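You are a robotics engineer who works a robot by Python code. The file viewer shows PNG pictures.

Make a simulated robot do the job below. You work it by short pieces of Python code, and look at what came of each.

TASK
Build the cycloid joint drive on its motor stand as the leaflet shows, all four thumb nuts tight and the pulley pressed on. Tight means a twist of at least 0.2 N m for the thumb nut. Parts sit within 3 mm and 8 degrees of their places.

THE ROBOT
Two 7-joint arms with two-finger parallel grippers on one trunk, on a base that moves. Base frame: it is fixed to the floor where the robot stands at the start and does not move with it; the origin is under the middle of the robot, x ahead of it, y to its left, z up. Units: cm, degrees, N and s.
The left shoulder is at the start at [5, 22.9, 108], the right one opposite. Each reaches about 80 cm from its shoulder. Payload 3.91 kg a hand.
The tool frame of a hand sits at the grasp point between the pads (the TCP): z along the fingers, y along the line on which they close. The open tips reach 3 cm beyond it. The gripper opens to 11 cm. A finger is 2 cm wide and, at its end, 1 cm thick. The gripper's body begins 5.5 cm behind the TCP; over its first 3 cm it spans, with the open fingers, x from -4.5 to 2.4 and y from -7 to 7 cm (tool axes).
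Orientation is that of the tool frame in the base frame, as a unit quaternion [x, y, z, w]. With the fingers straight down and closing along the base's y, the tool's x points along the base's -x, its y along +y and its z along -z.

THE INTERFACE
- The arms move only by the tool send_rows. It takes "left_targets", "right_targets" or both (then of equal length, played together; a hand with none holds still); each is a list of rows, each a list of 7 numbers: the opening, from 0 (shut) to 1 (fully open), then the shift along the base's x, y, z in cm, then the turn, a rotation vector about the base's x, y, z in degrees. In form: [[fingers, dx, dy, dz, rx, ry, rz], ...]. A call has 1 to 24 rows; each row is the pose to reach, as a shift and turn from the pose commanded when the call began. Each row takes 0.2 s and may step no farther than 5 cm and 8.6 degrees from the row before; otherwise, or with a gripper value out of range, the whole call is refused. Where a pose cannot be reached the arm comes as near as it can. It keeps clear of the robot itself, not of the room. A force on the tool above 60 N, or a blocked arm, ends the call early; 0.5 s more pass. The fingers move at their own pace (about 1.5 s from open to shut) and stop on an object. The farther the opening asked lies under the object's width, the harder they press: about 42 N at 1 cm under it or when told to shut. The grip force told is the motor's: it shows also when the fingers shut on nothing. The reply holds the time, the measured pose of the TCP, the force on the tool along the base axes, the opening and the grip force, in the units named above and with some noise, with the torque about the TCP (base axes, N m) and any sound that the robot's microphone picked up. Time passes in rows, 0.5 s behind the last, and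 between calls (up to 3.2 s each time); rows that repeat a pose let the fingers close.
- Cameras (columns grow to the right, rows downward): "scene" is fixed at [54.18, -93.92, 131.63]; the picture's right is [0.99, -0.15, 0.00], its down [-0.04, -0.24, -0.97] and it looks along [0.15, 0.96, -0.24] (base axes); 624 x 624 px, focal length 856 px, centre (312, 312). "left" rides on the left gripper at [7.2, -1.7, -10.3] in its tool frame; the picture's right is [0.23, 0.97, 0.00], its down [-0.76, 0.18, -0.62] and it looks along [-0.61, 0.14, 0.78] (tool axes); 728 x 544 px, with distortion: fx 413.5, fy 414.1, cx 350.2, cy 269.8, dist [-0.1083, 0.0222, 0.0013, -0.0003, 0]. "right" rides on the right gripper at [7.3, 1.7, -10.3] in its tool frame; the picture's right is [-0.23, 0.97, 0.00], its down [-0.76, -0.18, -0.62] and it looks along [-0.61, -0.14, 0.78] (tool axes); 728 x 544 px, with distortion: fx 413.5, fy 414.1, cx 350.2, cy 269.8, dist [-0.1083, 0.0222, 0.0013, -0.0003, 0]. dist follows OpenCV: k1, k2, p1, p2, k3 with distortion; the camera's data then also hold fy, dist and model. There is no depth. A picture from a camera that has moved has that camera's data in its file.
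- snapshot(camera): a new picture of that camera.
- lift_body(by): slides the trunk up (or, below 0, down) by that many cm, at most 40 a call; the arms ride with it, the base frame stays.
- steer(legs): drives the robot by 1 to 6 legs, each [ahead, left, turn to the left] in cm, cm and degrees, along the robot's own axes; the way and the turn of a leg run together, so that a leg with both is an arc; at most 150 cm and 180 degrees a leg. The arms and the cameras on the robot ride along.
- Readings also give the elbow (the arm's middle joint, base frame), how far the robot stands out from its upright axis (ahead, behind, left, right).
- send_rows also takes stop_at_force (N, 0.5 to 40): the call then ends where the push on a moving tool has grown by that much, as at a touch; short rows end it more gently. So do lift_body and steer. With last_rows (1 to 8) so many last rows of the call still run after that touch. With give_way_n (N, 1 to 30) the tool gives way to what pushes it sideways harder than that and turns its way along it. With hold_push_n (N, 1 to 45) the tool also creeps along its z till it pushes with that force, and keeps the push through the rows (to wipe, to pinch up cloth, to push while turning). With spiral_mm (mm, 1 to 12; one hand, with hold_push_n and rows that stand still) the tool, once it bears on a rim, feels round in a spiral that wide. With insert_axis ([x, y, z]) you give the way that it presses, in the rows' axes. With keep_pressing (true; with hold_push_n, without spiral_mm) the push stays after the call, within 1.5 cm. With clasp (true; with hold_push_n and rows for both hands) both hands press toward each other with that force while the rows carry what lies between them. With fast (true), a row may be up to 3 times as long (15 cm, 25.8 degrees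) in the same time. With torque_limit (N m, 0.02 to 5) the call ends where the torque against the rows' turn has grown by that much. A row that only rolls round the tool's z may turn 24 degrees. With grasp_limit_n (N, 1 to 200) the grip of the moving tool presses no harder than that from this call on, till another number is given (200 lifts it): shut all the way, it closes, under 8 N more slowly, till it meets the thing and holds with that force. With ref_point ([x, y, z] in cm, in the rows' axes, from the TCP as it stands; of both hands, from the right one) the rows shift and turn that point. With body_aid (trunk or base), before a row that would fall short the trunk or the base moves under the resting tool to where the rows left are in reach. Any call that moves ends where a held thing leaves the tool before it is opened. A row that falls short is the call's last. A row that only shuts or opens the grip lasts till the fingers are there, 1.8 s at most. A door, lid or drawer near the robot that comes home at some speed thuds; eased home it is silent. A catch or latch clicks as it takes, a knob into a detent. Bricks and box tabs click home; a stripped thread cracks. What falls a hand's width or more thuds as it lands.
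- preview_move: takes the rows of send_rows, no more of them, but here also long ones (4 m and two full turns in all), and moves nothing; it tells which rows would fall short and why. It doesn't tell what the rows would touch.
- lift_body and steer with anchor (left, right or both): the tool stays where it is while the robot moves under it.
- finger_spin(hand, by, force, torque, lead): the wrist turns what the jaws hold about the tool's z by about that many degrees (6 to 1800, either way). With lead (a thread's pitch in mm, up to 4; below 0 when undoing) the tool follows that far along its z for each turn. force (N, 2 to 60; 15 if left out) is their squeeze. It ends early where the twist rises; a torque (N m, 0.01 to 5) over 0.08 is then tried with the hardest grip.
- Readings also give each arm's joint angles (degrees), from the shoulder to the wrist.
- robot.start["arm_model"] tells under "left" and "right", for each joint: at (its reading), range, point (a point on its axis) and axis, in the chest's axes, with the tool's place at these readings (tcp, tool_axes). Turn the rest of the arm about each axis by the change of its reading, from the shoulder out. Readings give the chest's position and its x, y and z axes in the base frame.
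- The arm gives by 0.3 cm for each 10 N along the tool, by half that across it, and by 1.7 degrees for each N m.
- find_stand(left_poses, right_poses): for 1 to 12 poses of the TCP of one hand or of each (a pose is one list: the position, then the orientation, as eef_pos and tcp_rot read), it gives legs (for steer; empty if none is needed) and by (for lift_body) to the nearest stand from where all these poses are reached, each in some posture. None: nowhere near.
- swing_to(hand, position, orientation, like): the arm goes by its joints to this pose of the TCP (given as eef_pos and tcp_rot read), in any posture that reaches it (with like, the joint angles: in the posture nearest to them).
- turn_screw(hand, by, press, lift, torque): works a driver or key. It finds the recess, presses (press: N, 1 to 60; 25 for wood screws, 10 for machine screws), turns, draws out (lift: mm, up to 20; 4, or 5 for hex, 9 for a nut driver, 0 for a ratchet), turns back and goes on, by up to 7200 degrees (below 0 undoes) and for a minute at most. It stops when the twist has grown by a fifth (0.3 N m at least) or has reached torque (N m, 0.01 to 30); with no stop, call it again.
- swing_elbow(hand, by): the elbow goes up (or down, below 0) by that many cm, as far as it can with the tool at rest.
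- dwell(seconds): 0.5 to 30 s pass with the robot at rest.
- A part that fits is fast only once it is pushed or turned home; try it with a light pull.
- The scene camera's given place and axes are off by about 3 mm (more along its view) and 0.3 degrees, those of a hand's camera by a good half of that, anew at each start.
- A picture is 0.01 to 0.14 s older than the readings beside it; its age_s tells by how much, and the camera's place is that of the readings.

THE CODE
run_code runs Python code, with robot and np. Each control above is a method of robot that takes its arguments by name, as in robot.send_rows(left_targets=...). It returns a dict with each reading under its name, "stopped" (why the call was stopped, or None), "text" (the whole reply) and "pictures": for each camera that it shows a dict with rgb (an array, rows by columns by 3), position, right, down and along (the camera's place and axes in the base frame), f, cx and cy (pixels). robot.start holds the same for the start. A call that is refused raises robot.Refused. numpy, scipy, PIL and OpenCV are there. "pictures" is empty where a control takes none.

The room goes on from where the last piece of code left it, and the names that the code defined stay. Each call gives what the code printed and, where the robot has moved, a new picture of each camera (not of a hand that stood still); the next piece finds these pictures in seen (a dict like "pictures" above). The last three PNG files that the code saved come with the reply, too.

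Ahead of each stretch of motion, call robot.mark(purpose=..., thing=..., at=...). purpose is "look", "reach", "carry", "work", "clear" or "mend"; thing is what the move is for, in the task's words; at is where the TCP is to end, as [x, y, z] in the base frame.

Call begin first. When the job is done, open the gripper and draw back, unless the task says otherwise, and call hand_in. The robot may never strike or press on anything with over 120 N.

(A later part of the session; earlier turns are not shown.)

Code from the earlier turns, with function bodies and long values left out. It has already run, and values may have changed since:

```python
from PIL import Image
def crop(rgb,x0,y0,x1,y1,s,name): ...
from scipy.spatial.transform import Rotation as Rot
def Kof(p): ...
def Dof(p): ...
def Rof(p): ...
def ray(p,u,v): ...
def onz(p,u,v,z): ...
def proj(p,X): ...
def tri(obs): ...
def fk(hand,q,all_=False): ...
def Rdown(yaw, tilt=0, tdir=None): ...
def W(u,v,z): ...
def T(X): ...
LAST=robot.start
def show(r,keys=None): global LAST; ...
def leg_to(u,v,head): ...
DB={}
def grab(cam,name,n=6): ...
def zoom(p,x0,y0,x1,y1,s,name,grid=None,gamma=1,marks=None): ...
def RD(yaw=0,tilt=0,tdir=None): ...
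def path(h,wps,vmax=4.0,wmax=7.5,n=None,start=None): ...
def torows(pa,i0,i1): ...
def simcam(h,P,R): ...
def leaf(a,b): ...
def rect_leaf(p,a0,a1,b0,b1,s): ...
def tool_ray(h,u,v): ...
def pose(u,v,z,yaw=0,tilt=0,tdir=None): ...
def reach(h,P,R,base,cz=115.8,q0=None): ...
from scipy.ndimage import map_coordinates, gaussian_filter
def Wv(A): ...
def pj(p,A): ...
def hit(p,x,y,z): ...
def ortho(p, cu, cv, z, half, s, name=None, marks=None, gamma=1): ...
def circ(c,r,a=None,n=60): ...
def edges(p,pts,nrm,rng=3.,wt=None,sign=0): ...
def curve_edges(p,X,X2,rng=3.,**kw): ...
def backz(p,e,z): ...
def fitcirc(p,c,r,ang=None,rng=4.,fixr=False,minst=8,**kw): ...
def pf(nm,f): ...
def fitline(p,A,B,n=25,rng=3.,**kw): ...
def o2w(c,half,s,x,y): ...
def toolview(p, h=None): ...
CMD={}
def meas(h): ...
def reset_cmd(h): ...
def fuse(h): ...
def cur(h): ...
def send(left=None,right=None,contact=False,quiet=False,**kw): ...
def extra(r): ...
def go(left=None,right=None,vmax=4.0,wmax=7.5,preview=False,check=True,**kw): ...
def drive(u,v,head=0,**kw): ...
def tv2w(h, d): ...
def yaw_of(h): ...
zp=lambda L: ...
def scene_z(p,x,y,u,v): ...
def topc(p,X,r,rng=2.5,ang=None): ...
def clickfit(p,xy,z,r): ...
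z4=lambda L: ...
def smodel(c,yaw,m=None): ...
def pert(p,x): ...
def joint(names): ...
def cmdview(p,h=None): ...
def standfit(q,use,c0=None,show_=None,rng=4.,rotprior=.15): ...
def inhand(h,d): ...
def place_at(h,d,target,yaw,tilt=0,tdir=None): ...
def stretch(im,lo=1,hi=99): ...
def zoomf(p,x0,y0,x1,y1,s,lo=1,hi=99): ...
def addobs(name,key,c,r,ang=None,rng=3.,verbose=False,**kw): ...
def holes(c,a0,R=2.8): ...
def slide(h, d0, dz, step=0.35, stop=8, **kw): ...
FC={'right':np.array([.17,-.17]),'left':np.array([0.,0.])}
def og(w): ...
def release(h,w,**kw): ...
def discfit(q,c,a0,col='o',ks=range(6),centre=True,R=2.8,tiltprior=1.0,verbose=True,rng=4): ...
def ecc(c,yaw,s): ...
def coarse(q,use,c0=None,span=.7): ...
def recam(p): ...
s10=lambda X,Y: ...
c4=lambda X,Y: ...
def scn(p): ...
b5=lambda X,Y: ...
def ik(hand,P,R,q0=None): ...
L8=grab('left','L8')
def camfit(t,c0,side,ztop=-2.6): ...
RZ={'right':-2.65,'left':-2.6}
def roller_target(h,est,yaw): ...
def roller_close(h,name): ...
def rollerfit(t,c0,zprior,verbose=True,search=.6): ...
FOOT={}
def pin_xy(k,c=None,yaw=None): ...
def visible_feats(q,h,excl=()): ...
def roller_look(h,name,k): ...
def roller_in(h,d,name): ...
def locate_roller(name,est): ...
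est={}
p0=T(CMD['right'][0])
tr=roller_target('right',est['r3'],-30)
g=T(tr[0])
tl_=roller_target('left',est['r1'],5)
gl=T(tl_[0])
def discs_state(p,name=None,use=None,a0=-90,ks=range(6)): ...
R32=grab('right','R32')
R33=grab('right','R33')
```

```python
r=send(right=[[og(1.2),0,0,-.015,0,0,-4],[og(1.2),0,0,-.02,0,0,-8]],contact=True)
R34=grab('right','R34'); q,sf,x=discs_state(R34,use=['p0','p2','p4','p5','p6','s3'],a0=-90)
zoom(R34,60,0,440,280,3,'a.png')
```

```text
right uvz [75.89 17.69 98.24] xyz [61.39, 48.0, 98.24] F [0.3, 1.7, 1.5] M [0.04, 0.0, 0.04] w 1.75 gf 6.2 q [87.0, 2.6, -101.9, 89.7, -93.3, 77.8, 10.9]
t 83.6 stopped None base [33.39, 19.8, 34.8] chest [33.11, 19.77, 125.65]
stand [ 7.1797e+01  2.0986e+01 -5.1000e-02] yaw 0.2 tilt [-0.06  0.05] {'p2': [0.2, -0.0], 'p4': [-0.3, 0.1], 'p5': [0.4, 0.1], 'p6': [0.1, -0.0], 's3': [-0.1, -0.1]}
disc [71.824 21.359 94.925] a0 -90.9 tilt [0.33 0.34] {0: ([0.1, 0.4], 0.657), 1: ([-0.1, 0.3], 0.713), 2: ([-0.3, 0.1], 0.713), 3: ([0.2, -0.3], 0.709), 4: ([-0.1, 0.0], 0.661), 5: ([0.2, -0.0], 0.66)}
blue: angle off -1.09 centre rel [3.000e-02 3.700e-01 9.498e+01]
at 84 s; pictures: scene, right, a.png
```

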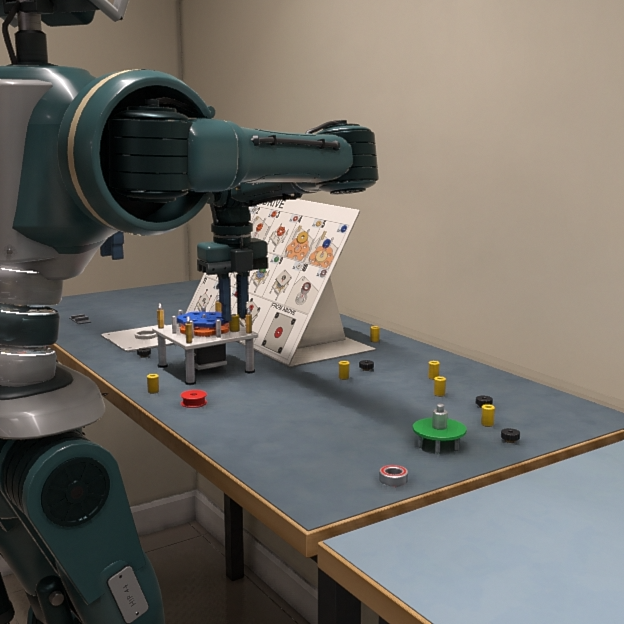

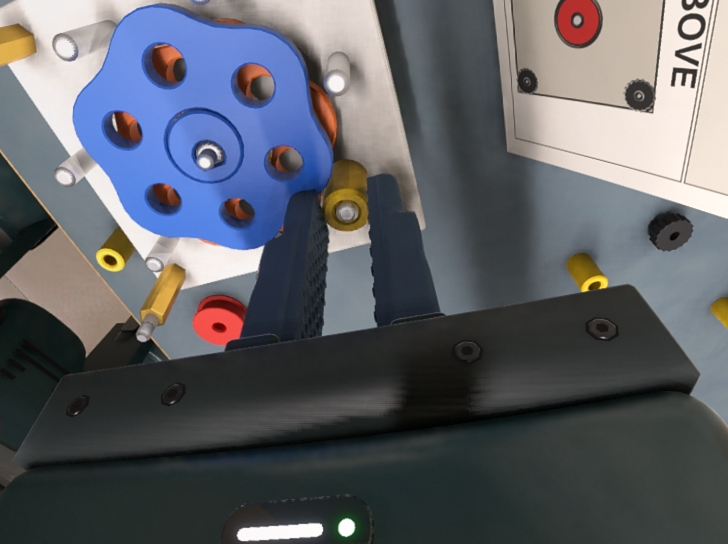

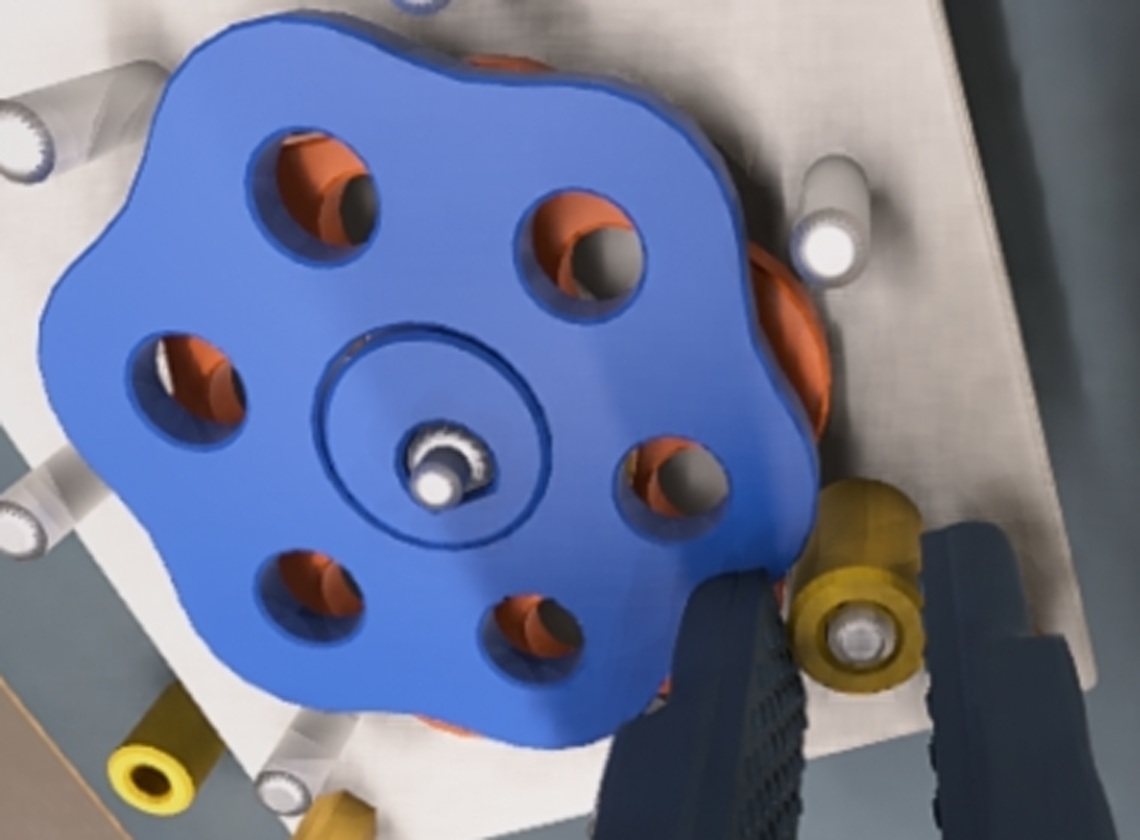

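```python
r=send(right=[[og(1.2),0,0,0,0,0,-3],[og(1.2),0,0,0,0,0,-3],[og(1.2),0,0,.5,0,0,-3],[og(1.2),0,0,.5,0,0,-3],[og(2.5),0,0,.5,0,0,-3]],contact=True)
R35=grab('right','R35'); q,sf,x=discs_state(R35,use=['p0','p2','p4','p5','p6','s3'],a0=-90)
def cyc(c,a0,z,valley=True,n=240,clr=.04):
    t=np.linspace(0,2*np.pi,n,endpoint=False); N=7; R=5.2; e=.3; rr=.9+clr
    psi=np.arctan2(np.sin((1-N)*t),R/(e*N)-np.cos((1-N)*t))
    X=R*np.cos(t)-rr*np.cos(t+psi)-e*np.cos(N*t); Y=-R*np.sin(t)+rr*np.sin(t+psi)+e*np.sin(N*t)
    a=np.radians(a0+(0 if valley else 30)); return np.c_[c[0]+X*np.cos(a)-Y*np.sin(a),c[1]+X*np.sin(a)+Y*np.cos(a),np.full(n,z)]
zc=sf['c'][2]; eo=ecc(sf['c'],sf['yaw'],1)
mk=np.r_[cyc(eo,-90+sf['yaw'],93.62+zc),np.concatenate([circ(h_,.66,n=30) for h_ in holes([*eo,93.62+zc],-90+sf['yaw'])])]
zoom(R35,50,0,410,280,4,'a.png',marks=pj(q,mk))
```

```text
right uvz [75.94 17.62 98.56] xyz [61.46, 47.95, 98.56] F [0.4, 0.0, 0.0] M [0.0, -0.03, 0.01] w 2.45 gf 0.0 q [87.3, 2.7, -101.5, 89.9, -93.0, 78.2, 13.9]
t 84.8 stopped None base [33.39, 19.79, 34.8] chest [33.12, 19.75, 125.65]
stand [7.1801e+01 2.0979e+01 4.0000e-02] yaw 0.27 tilt [-0.05  0.  ] {'p2': [0.1, -0.1], 'p4': [-0.1, 0.4], 'p5': [0.2, 0.0], 'p6': [-0.0, -0.1], 's3': [-0.1, -0.1]}
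disc [71.761 21.334 94.916] a0 -89.48 tilt [-0.05 -0.12] {0: ([-0.1, -0.2], 0.655), 1: ([-0.6, 0.7], 0.678), 2: ([0.1, -0.1], 0.716), 3: ([0.0, 0.9], 0.672), 4: ([-0.1, 0.1], 0.655), 5: ([0.0, -0.1], 0.654)}
blue: angle off 0.25 centre rel [-4.000e-02  3.500e-01  9.488e+01]
at 85 s; pictures: scene, right, a.png
```

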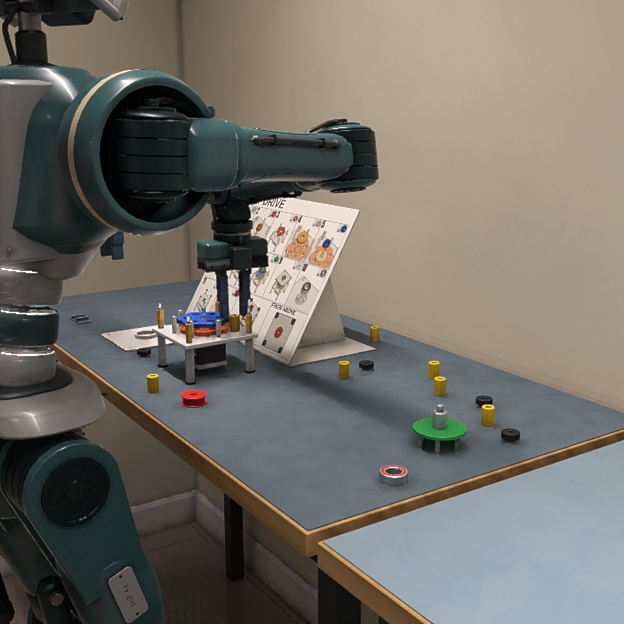

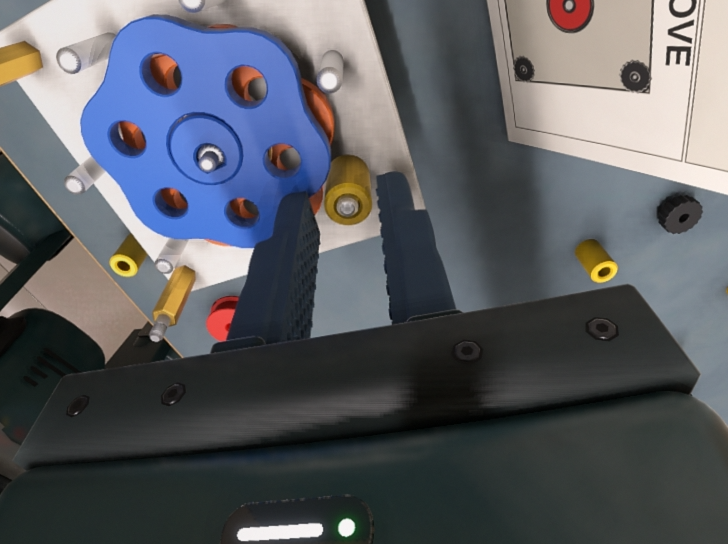

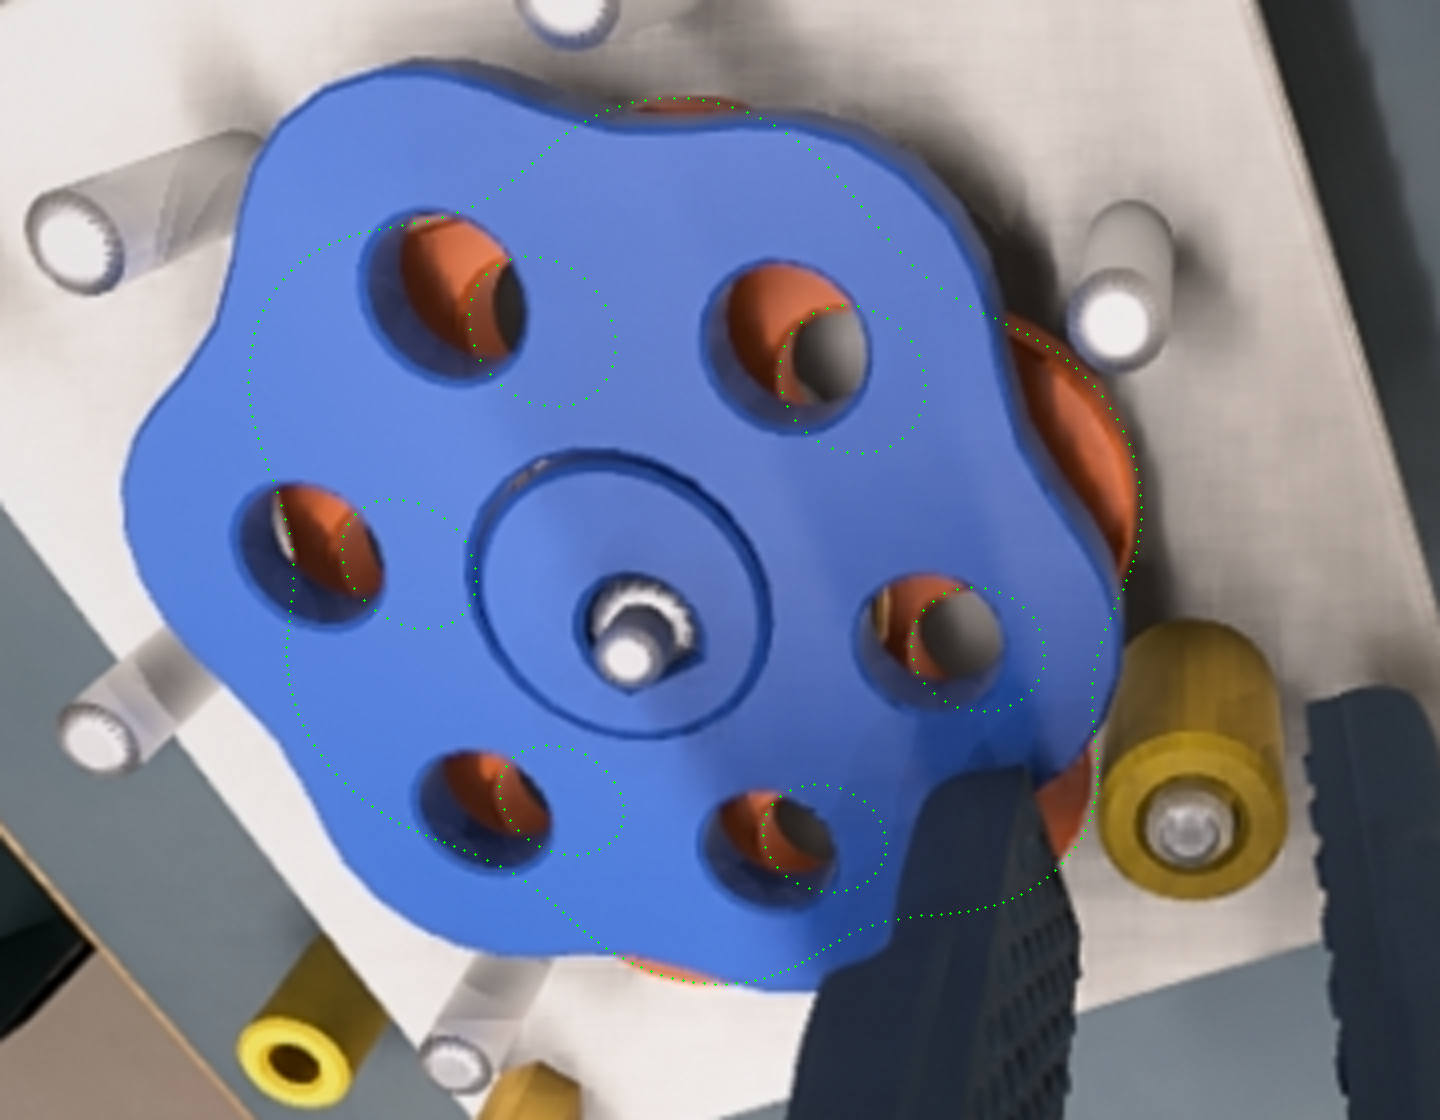

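```python
p0=T(CMD['right'][0]); tr=roller_target('right',est['r3'],-40); g=T(tr[0]); tl_=roller_target('left',est['r1'],-5); gl=T(tl_[0])
robot.mark(purpose='reach',thing='roller',at=list(tr[0]))
r=go(right=[(W(p0[0],p0[1],101.3),RD(-95),og(2.6)),(W(p0[0]+2,p0[1]-4,102.5),RD(-80),og(3.2)),(W(g[0]-2,g[1]+.3,99),RD(-46),og(3.6)),(W(g[0],g[1],94.5),RD(-40),og(3.6)),(tr[0],tr[1],og(3.6))],
     left=[(W(62.6,35,100),RD(3),og(3.6)),(W(61,26,95.8),RD(0),og(3.6)),(W(gl[0]+.1,gl[1]+1,94.2),RD(-5),og(3.6)),(W(gl[0],gl[1],92.8),RD(-5),og(3.6)),(tl_[0],tl_[1],og(3.6))])
for h,n in (('left','L9'),('right','R36')):
    p=grab(h,n,4); rollerfit(toolview(p),FC[h],RZ[h])
```

```text
left uvz [59.58 14.82 91.03] xyz [47.8, 38.53, 91.03] F [0.1, 0.2, 0.4] M [-0.02, 0.02, -0.01] w 3.65 gf 0.0 q [59.9, 29.2, -100.6, 131.9, 53.4, -89.8, 90.3]
right uvz [88.86  3.81 90.88] xyz [79.0, 40.87, 90.88] F [0.1, 0.5, -0.2] M [-0.04, -0.03, -0.02] w 3.59 gf 0.0 q [80.1, 21.5, -104.5, 79.6, -96.1, 70.9, -69.6]
t 87.5 stopped None base [33.39, 19.79, 34.8] chest [33.13, 19.7, 125.74]
roller bore [-0.062  0.074 -2.6  ] 0.541 0.0052 | outer [-0.117  0.029 -2.6  ] 0.888 0.0069 | foot [-0.142  0.05  -5.15 ] 0.0026 21
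roller bore [ 0.205  0.12  -2.65 ] 0.426 0.003 | outer [ 0.208  0.118 -2.65 ] 0.905 0.0054 | foot [ 0.201  0.133 -5.2  ] 0.0056 21
at 87 s; pictures: scene, right, left
```

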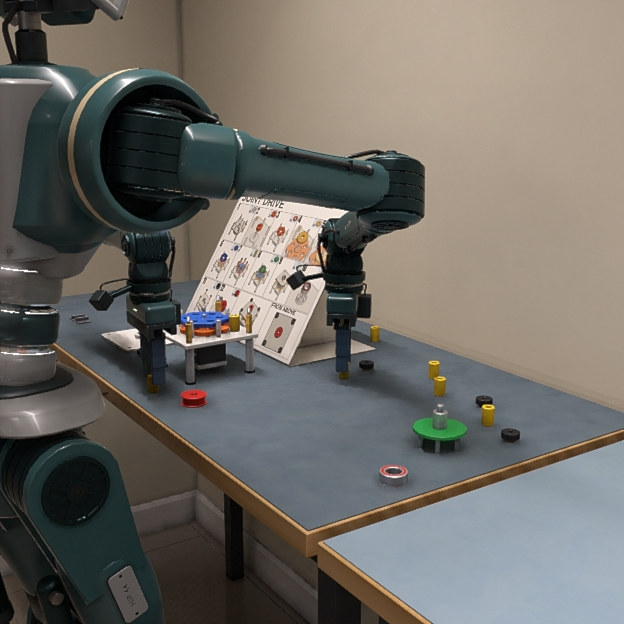

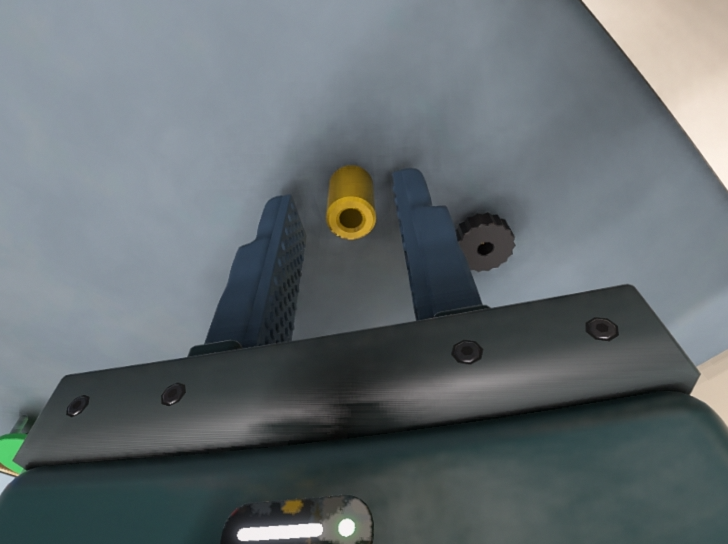

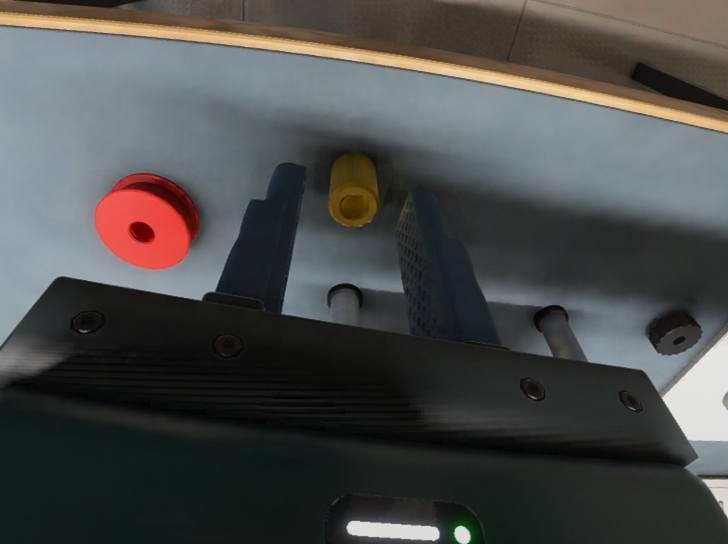

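```python
def rollerfit(t,c0,zprior,verbose=True,search=.6):
    c=np.array([c0[0],c0[1],zprior],float); f=t['f32']; yel=(f[...,0]+f[...,1])/2-f[...,2]; yel=yel/(f.mean(-1)+15); best=None
    az=np.degrees(np.arctan2(*(c-T(t['position']))[1::-1])); A1=az+np.r_[-50:51:12]; A2=az+np.r_[130:231:12]
    pin_=np.r_[circ([0,0,0],.8,A1),circ([0,0,-2.55],.8,A2)]; pout=np.r_[circ([0,0,0],1.02,A1),circ([0,0,-2.55],1.02,A2)]
    for du in np.arange(-search,search+.01,.07):
        for dv in np.arange(-search,search+.01,.07):
            s=np.mean(map_coordinates(yel,pj(t,pin_+c+[du,dv,0]).T[::-1],order=1)-map_coordinates(yel,pj(t,pout+c+[du,dv,0]).T[::-1],order=1))
            if best is None or s>best[0]: best=(s,du,dv)
    c+=[best[1],best[2],0]
    fo=fitcirc(t,c,.9,ang=az+np.r_[-55:56:5,125:236:5],rng=2,wt=[.7,.7,-.9],sign=1,minst=3)
    fn=fitcirc(t,c-[0,0,2.55],.9,ang=az+np.r_[125:236:5],rng=2.5,fixr=True,wt=[.5,.5,-1],sign=1,minst=2)
    fb=fitcirc(t,fo['c'],.425,rng=1.5,wt=[.5,.5,0],sign=-1,minst=3)
    if verbose: print('roller bore',fb['c'],fb['r'],fb['mad'],'| outer',fo['c'],fo['r'],fo['mad'],'| foot',fn['c'],fn['mad'],fn['n'])
    return (fo['c'] if abs(fo['r']-.9)<.04 else fb['c']),fo,fn
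def rollers_close(hs,tag):
    rows={}
    for h in hs:
        p=grab(h,h[0].upper()+tag,4); c,fo,fn=rollerfit(toolview(p),FC[h],RZ[h])
        d=tv2w(h,[c[0]-FC[h][0],c[1]-FC[h][1],0]); print(h,'trim',T(d).round(2)); assert np.linalg.norm(d)<.75
        rows[h]=[[og(3.0),*d,0,0,0],[0,*d,0,0,0]]
    r=send(**rows,grasp_limit_n=24)
    for h in hs:
        assert 1.6<LAST[h+'_width']<1.8
        p=grab(h,h[0].upper()+tag+'g',4); c,fo,fn=rollerfit(toolview(p),FC[h],RZ[h],search=.25); FOOT[h]=np.array([*((c[:2]+fn['c'][:2])/2),RZ[h]-2.7])
rollers_close(['left','right'],'40')
X=pin_xy(5); tg=place_at('left',FOOT['left'],[X[0],X[1],96.1],-13); p0=T(CMD['left'][0])
robot.mark(purpose='carry',thing='roller',at=list(tg[0]-[0,0,2.9]))
r=go(left=[(W(p0[0]+.2,p0[1]+.1,96),RD(-6)),(W(62.3,18.3,101.5),RD(-9)),(W(65.5,21.3,102.3),RD(-13)),tg])
d,sf=roller_look('left','L11',5); print(d)
```

```text
roller bore [-0.06   0.072 -2.6  ] 0.539 0.0055 | outer [-0.118  0.029 -2.6  ] 0.887 0.0062 | foot [-0.159  0.044 -5.15 ] 0.0026 23
left trim [-0.15  0.   -0.  ]
roller bore [ 0.205  0.12  -2.65 ] 0.426 0.0029 | outer [ 0.208  0.119 -2.65 ] 0.905 0.0044 | foot [ 0.185  0.133 -5.2  ] 0.0064 23
right trim [ 0.27 -0.08 -0.  ]
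left uvz [59.26 14.76 91.  ] xyz [47.54, 38.34, 91.0] F [0.9, -0.5, 0.2] M [-0.03, 0.0, 0.03] w 1.64 gf 24.8 q [59.8, 29.2, -100.7, 132.3, 53.2, -89.9, 90.6]
right uvz [89.13  3.71 90.95] xyz [79.28, 40.89, 90.95] F [0.3, 0.3, -0.3] M [-0.02, 0.01, -0.02] w 1.65 gf 24.3 q [80.1, 21.3, -104.4, 78.8, -95.9, 71.0, -70.3]
t 89.0 stopped None base [33.39, 19.79, 34.8] chest [33.12, 19.71, 125.74]
roller bore [ 0.134  0.201 -2.6  ] 0.492 0.0328 | outer [ 0.083  0.073 -2.6  ] 0.905 0.0079 | foot [ 0.045  0.057 -5.15 ] 0.0034 23
roller bore [-0.065 -0.003 -2.65 ] 0.433 0.0038 | outer [-0.056 -0.005 -2.65 ] 0.908 0.0049 | foot [-0.078  0.009 -5.2  ] 0.0028 23
left uvz [ 66.51  21.99 101.14] xyz [51.07, 47.95, 101.14] F [0.2, 0.0, 0.9] M [0.01, 0.04, -0.01] w 1.64 gf 24.3 q [72.4, 43.3, -84.0, 132.2, 76.8, -94.0, 64.6]
t 90.6 stopped None base [33.39, 19.79, 34.8] chest [33.14, 19.71, 125.74]
['p0', 'p6', 's2', 's3']
stand [71.836 20.968  0.166] yaw 0.15 tilt [-0.02 -0.07] {'p0': [-0.0, -0.1], 'p6': [0.3, -0.2], 's2': [-0.1, 0.2], 's3': [-0.1, 0.1]}
roller bore [ 0.077  0.063 -2.6  ] 0.424 0.0032 | outer [ 0.027  0.06  -2.6  ] 0.952 0.0102 | foot [ 0.059  0.054 -5.15 ] 0.0026 23
foot [66.62 22.02 96.02] pin [66.76 22.11 95.76]
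[ 0.14589455  0.08913845 -0.25832057]
at 91 s; pictures: scene, right, left, a.png
```

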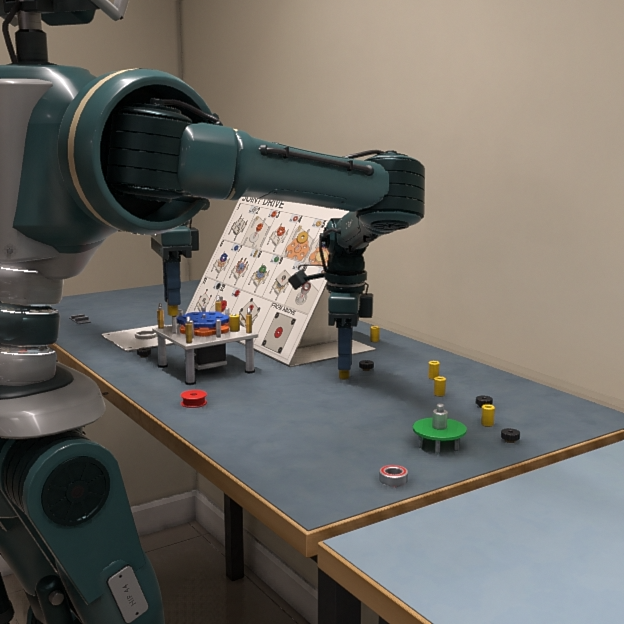

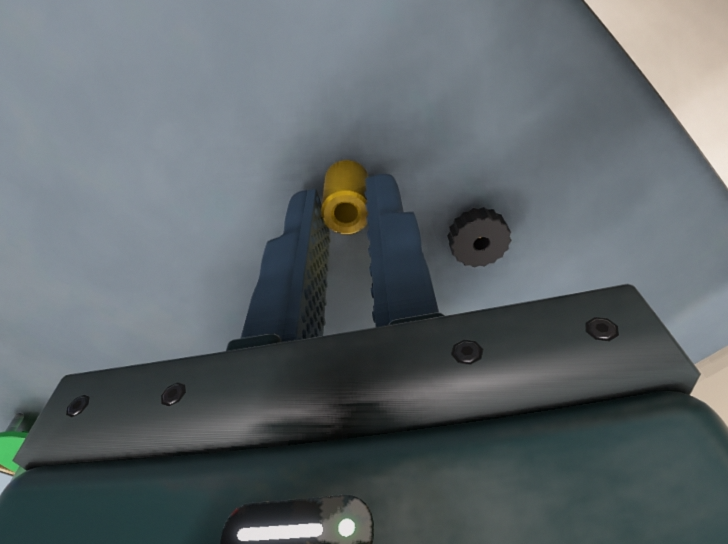

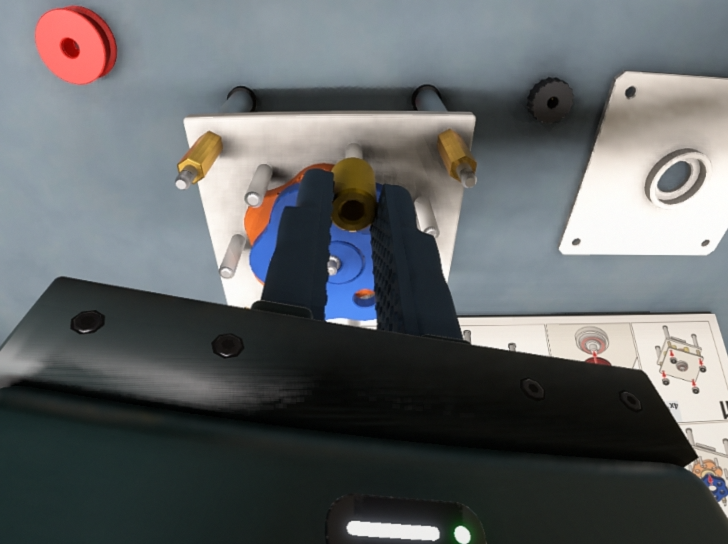

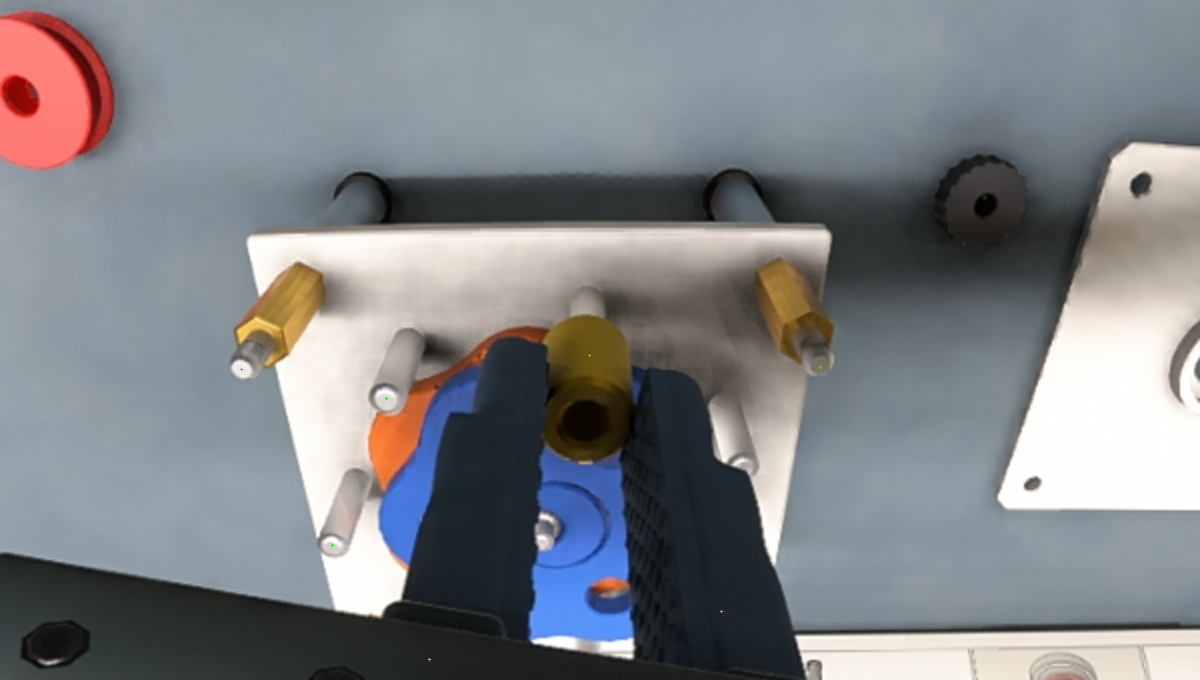

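```python
def roller_in(h,d,name,depth=2.4,**kw):
    robot.mark(purpose='work',thing='roller',at=list(CMD[h][0]+Wv(d)-[0,0,depth]))
    P_=CMD[h][0].copy(); tot=-d[2]+depth
    r=slide(h,[d[0],d[1],-.05],tot-.05,step=.4,stop=12,**kw)
    print('went',T(LAST[h+'_eef_pos']-P_).round(2),'of',np.round([d[0],d[1],-tot],2),'tilt',np.degrees(Rot.from_matrix(meas(h)[1]@RD(yaw_of(h)).T).as_rotvec()).round(1))
    p=grab(h,name,3); zoom(p,200,100,500,300,3,'b.png')
    return r
r=roller_in('left',[.13,.09,-.26],'L12',give_way_n=2)
```

```text
left uvz [66.65 22.06 98.63] xyz [51.17, 48.07, 98.63] F [-0.9, -0.1, 0.2] M [-0.01, -0.01, -0.01] w 1.64 gf 23.9 q [69.4, 43.6, -86.4, 130.9, 71.8, -91.5, 63.5]
t 92.5 stopped None base [33.39, 19.79, 34.8] chest [33.12, 19.72, 125.74]
went [ 0.1   0.08 -2.69] of [ 0.13  0.09 -2.66] tilt [-0.1 -0.   0. ]
at 93 s; pictures: scene, left, b.png
```

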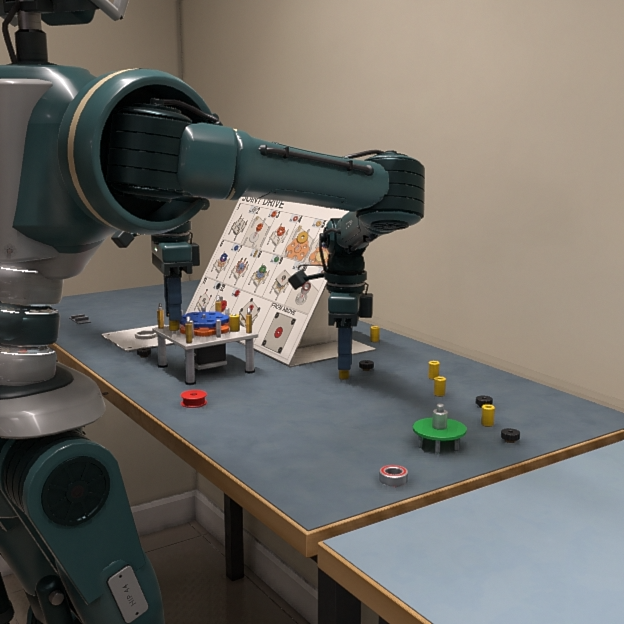

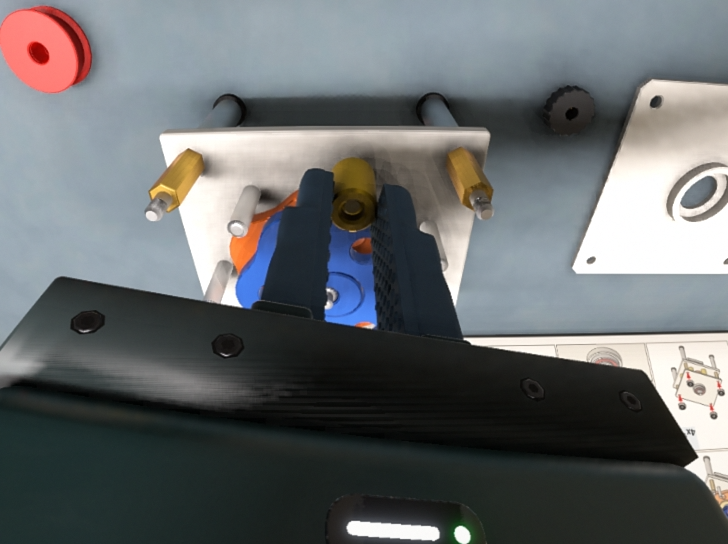

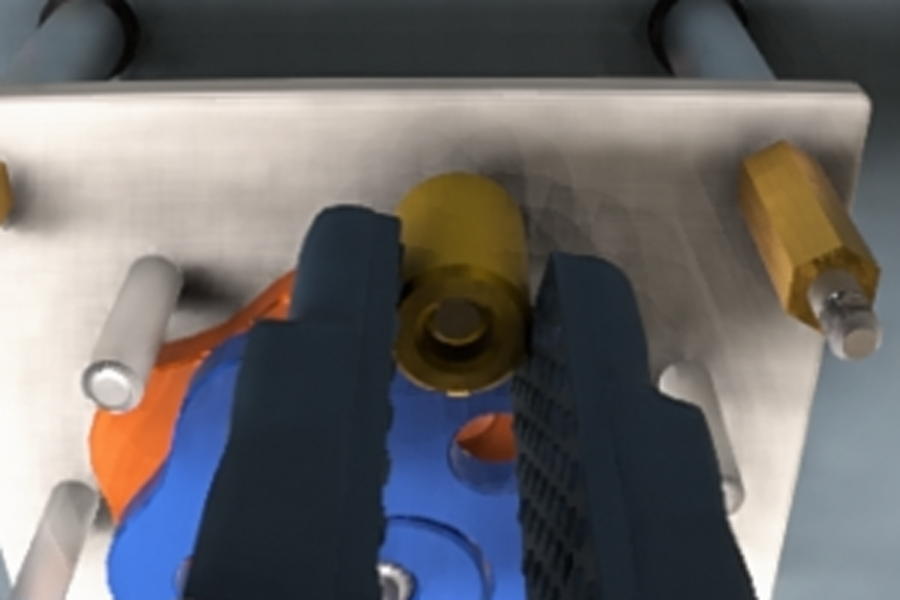

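```python
print(hit(recam(L8),*proj(recam(L8),[W(71.5,44.5,86.5)])[0],86.5), hit(recam(DB['L12']),700,191,86.7))
robot.mark(purpose='clear',thing='roller',at=list(W(70,47,101)))
release('left',2.5)
def roller_carry(k,yaw,via,left=None,h='right'):
    X=pin_xy(k); tg=place_at(h,FOOT[h],[X[0],X[1],96.2],yaw); g=T(tg[0]); p0=T(CMD[h][0]); y0=yaw_of(h)
    while y0-yaw>180: y0-=360
    while yaw-y0>180: y0+=360
    a=np.array(via[-1][:2])-g[:2]; a=a/np.linalg.norm(a)
    pts=[np.array([p0[0],p0[1],p0[2]+4.5])]+[np.array(v,float) for v in via]+[np.array([g[0]+1.2*a[0],g[1]+1.2*a[1],103.2])]
    s=np.cumsum([0]+[np.linalg.norm(pts[i+1]-pts[i]) for i in range(len(pts)-1)]); s/=s[-1]
    wp=[(Wv(p),RD(y0+(yaw-y0)*si)) for p,si in zip(pts,s)]+[tg]
    robot.mark(purpose='carry',thing='roller',at=list(tg[0]-[0,0,3]))
    return go(**{h:wp},**({'left':left} if left else {}))
p0=T(CMD['left'][0])
r=roller_carry(4,-64,[(84,8,102.5),(76,17,103.7)],left=[(W(p0[0],p0[1],101.5),RD(-13),og(2.6)),(W(p0[0]+.5,p0[1]+4,103),RD(-10),og(3)),(W(68.5,39,103),RD(0),og(4.5)),(W(70,47,101),RD(0),og(5.6)),(W(70,47,101),RD(0),og(5.6))])
d,sf=roller_look('right','R41',4); print(d)
```

```text
[71.5 44.5 86.5] [70.36786516 44.36994495 86.7       ]
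t 93.1 stopped None base [33.39, 19.79, 34.8] chest [33.12, 19.71, 125.74]
left uvz [ 69.95  47.23 101.06] xyz [43.56, 72.29, 101.06] F [0.4, -0.3, 0.3] M [0.0, 0.01, 0.01] w 5.56 gf 0.1 q [68.2, 77.5, -76.6, 113.3, 82.4, -84.6, 25.7]
right uvz [ 69.5   25.54 101.33] xyz [52.28, 52.43, 101.33] F [0.9, 0.0, 0.0] M [0.01, 0.02, 0.0] w 1.65 gf 24.4 q [88.4, -13.2, -98.7, 81.0, -90.3, 81.6, -11.9]
t 95.8 stopped None base [33.39, 19.79, 34.8] chest [33.12, 19.74, 125.83]
['p2', 'p3', 's1', 's2']
stand [71.738 20.948  0.155] yaw 0.24 tilt [-0.   -0.01] {'p2': [-0.0, -0.0], 's2': [0.0, 0.0]}
roller bore [-0.064 -0.004 -2.65 ] 0.426 0.0032 | outer [-0.058 -0.008 -2.65 ] 0.907 0.0042 | foot [-0.077  0.021 -5.2  ] 0.0062 23
foot [69.45 25.58 96.12] pin [69.46 25.62 95.76]
[ 0.00845274  0.04052204 -0.36519734]
at 96 s; pictures: scene, right, left, a.png
```

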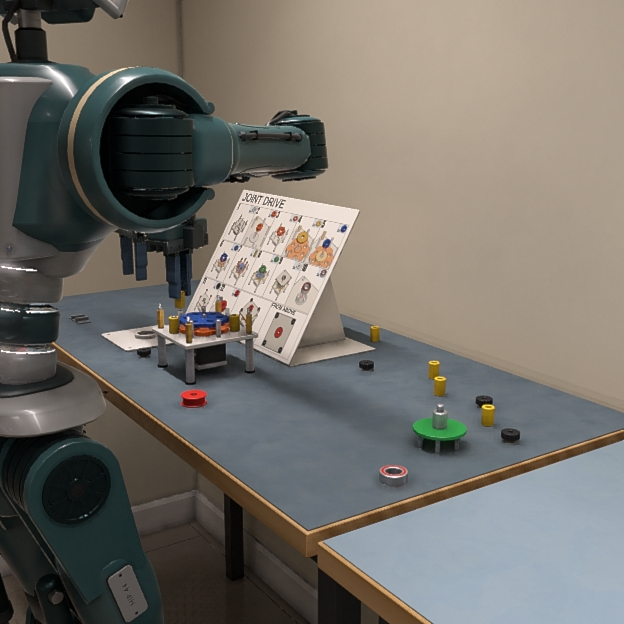

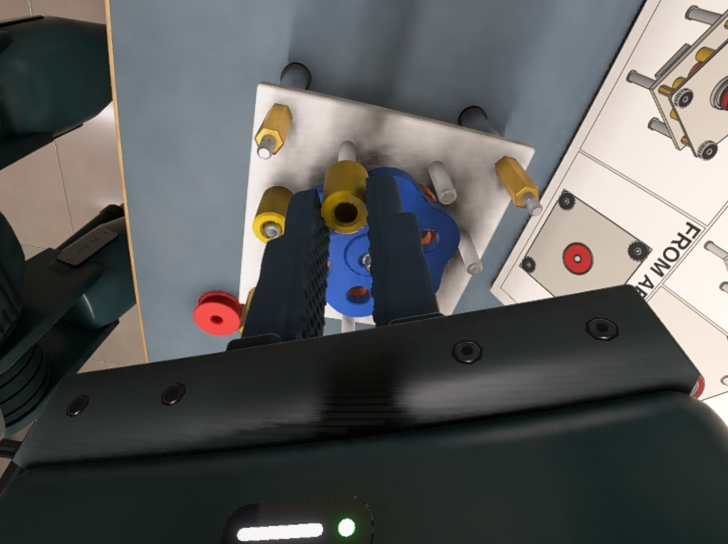

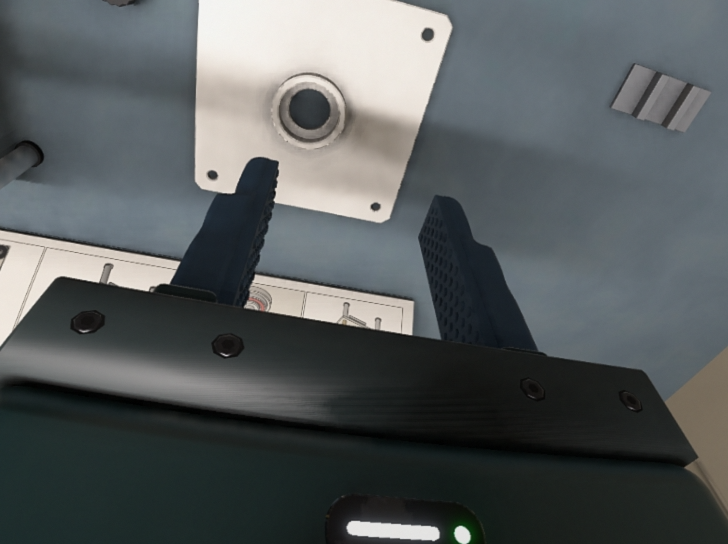

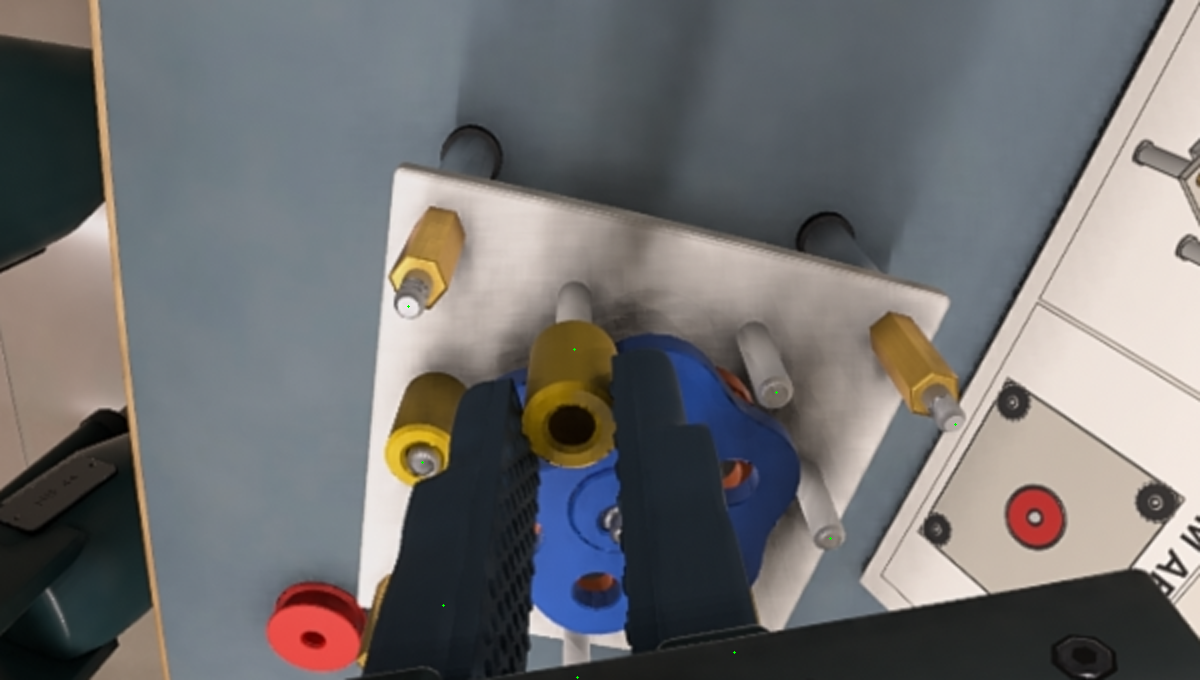

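```python
r=roller_in('right',[.0,.04,-.39],'R42',give_way_n=2)
```

```text
right uvz [69.54 25.64 98.48] xyz [52.28, 52.53, 98.48] F [0.0, -3.8, 1.1] M [-0.1, -0.01, -0.01] w 1.65 gf 25.2 q [85.7, -13.7, -101.2, 79.5, -92.1, 79.3, -12.4]
t 97.7 stopped None base [33.39, 19.79, 34.8] chest [33.12, 19.72, 125.83]
went [ 0.06  0.11 -2.99] of [ 0.    0.04 -2.79] tilt [-0.3 -0.  -0. ]
at 98 s; pictures: scene, right, b.png
```

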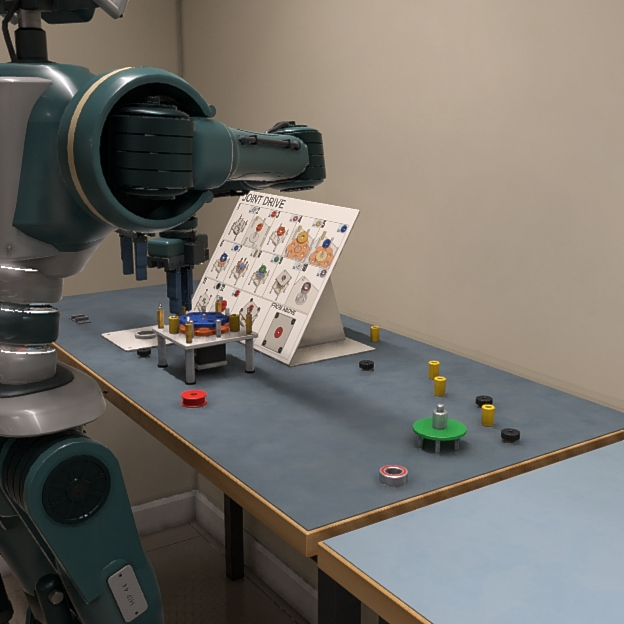

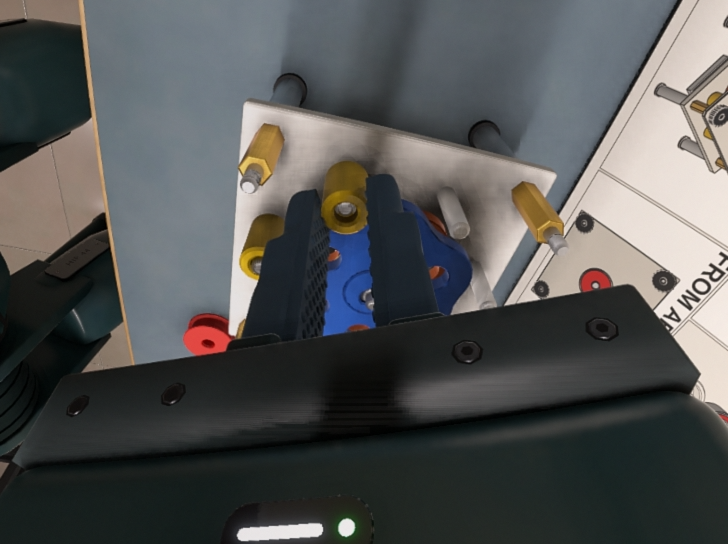

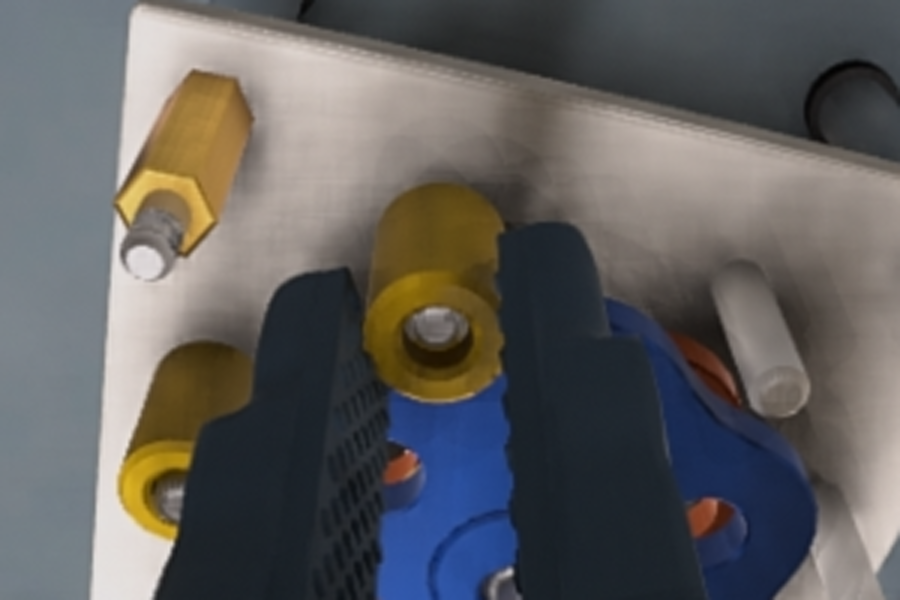

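```python
def roller_fetch(estxy,yaw,via,h='right'):
    robot.mark(purpose='clear',thing='roller',at=list(CMD[h][0]+[0,0,4]))
    release(h,2.5)
    p0=T(CMD[h][0]); y0=yaw_of(h)
    while y0-yaw>180: y0-=360
    while yaw-y0>180: y0+=360
    tr=roller_target(h,estxy,yaw); g=T(tr[0])
    a=np.array(via[0][:2])-p0[:2]; a/=np.linalg.norm(a)
    pts=[np.array([p0[0],p0[1],101.2]),np.array([p0[0]+2.5*a[0],p0[1]+2.5*a[1],102.6])]+[np.array(v,float) for v in via]+[np.array([g[0],g[1],94.5])]
    s=np.cumsum([0]+[np.linalg.norm(pts[i+1]-pts[i]) for i in range(len(pts)-1)]); s/=s[-1]
    wp=[(Wv(p),RD(y0+(yaw-y0)*si),og(min(3.6,2.5+4*si))) for p,si in zip(pts,s)]+[(tr[0],tr[1],og(3.6))]
    robot.mark(purpose='reach',thing='roller',at=list(tr[0]))
    return go(**{h:wp})
r=roller_fetch([96.6,-11.4],-75,[(80,11,102.3),(93,-7,98.5)])
rollers_close(['right'],'43')
r=roller_carry(3,-105,[(89,-1,101.5),(78,16,103.7)])
d,sf=roller_look('right','R44',3); print(d)
```

```text
t 98.3 stopped None base [33.39, 19.8, 34.8] chest [33.11, 19.76, 125.82]
right uvz [ 96.66 -11.51  91.13] xyz [92.52, 30.26, 91.13] F [0.1, 0.1, -0.4] M [-0.01, 0.01, -0.01] w 3.6 gf 0.0 q [78.8, 36.8, -101.2, 70.4, -92.9, 70.1, -60.0]
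t 101.7 stopped None base [33.39, 19.79, 34.8] chest [33.13, 19.75, 125.83]
roller bore [-0.182  0.193 -2.65 ] 0.419 0.0031 | outer [-0.181  0.196 -2.65 ] 0.891 0.0026 | foot [-0.168  0.178 -5.2  ] 0.0053 23
right trim [ 0.15  0.17 -0.  ]
right uvz [ 96.75 -11.27  91.08] xyz [92.5, 30.51, 91.08] F [0.2, -0.4, -0.1] M [-0.04, -0.02, 0.03] w 1.67 gf 24.9 q [78.7, 36.3, -101.1, 69.7, -92.7, 70.2, -59.8]
t 103.1 stopped None base [33.39, 19.79, 34.8] chest [33.12, 19.75, 125.83]
roller bore [-0.026  0.029 -2.65 ] 0.424 0.0052 | outer [-0.019  0.025 -2.65 ] 0.895 0.0033 | foot [-0.01   0.009 -5.2  ] 0.0033 23
right uvz [ 74.08  25.64 101.69] xyz [56.4, 54.45, 101.69] F [-1.2, -0.6, 0.3] M [0.0, 0.04, 0.02] w 1.66 gf 24.7 q [88.4, -12.0, -97.9, 74.0, -89.4, 82.2, 21.1]
t 106.5 stopped None base [33.39, 19.79, 34.8] chest [33.15, 19.79, 125.86]
['p1', 's1', 's2']
stand [ 7.1740e+01  2.0977e+01 -7.1000e-02] yaw 0.22 tilt [0.02 0.07] {'p1': [0.5, -0.0], 's1': [-0.3, 3.3], 's2': [-0.0, -0.1]}
roller bore [-0.021  0.029 -2.65 ] 0.422 0.0039 | outer [-0.018  0.025 -2.65 ] 0.895 0.006 | foot [-0.014  0.029 -5.2  ] 0.0036 23
foot [74.03 25.63 96.26] pin [73.98 25.67 95.53]
[-0.05300767  0.04179413 -0.73639773]
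at 107 s; pictures: scene, right, a.png
```

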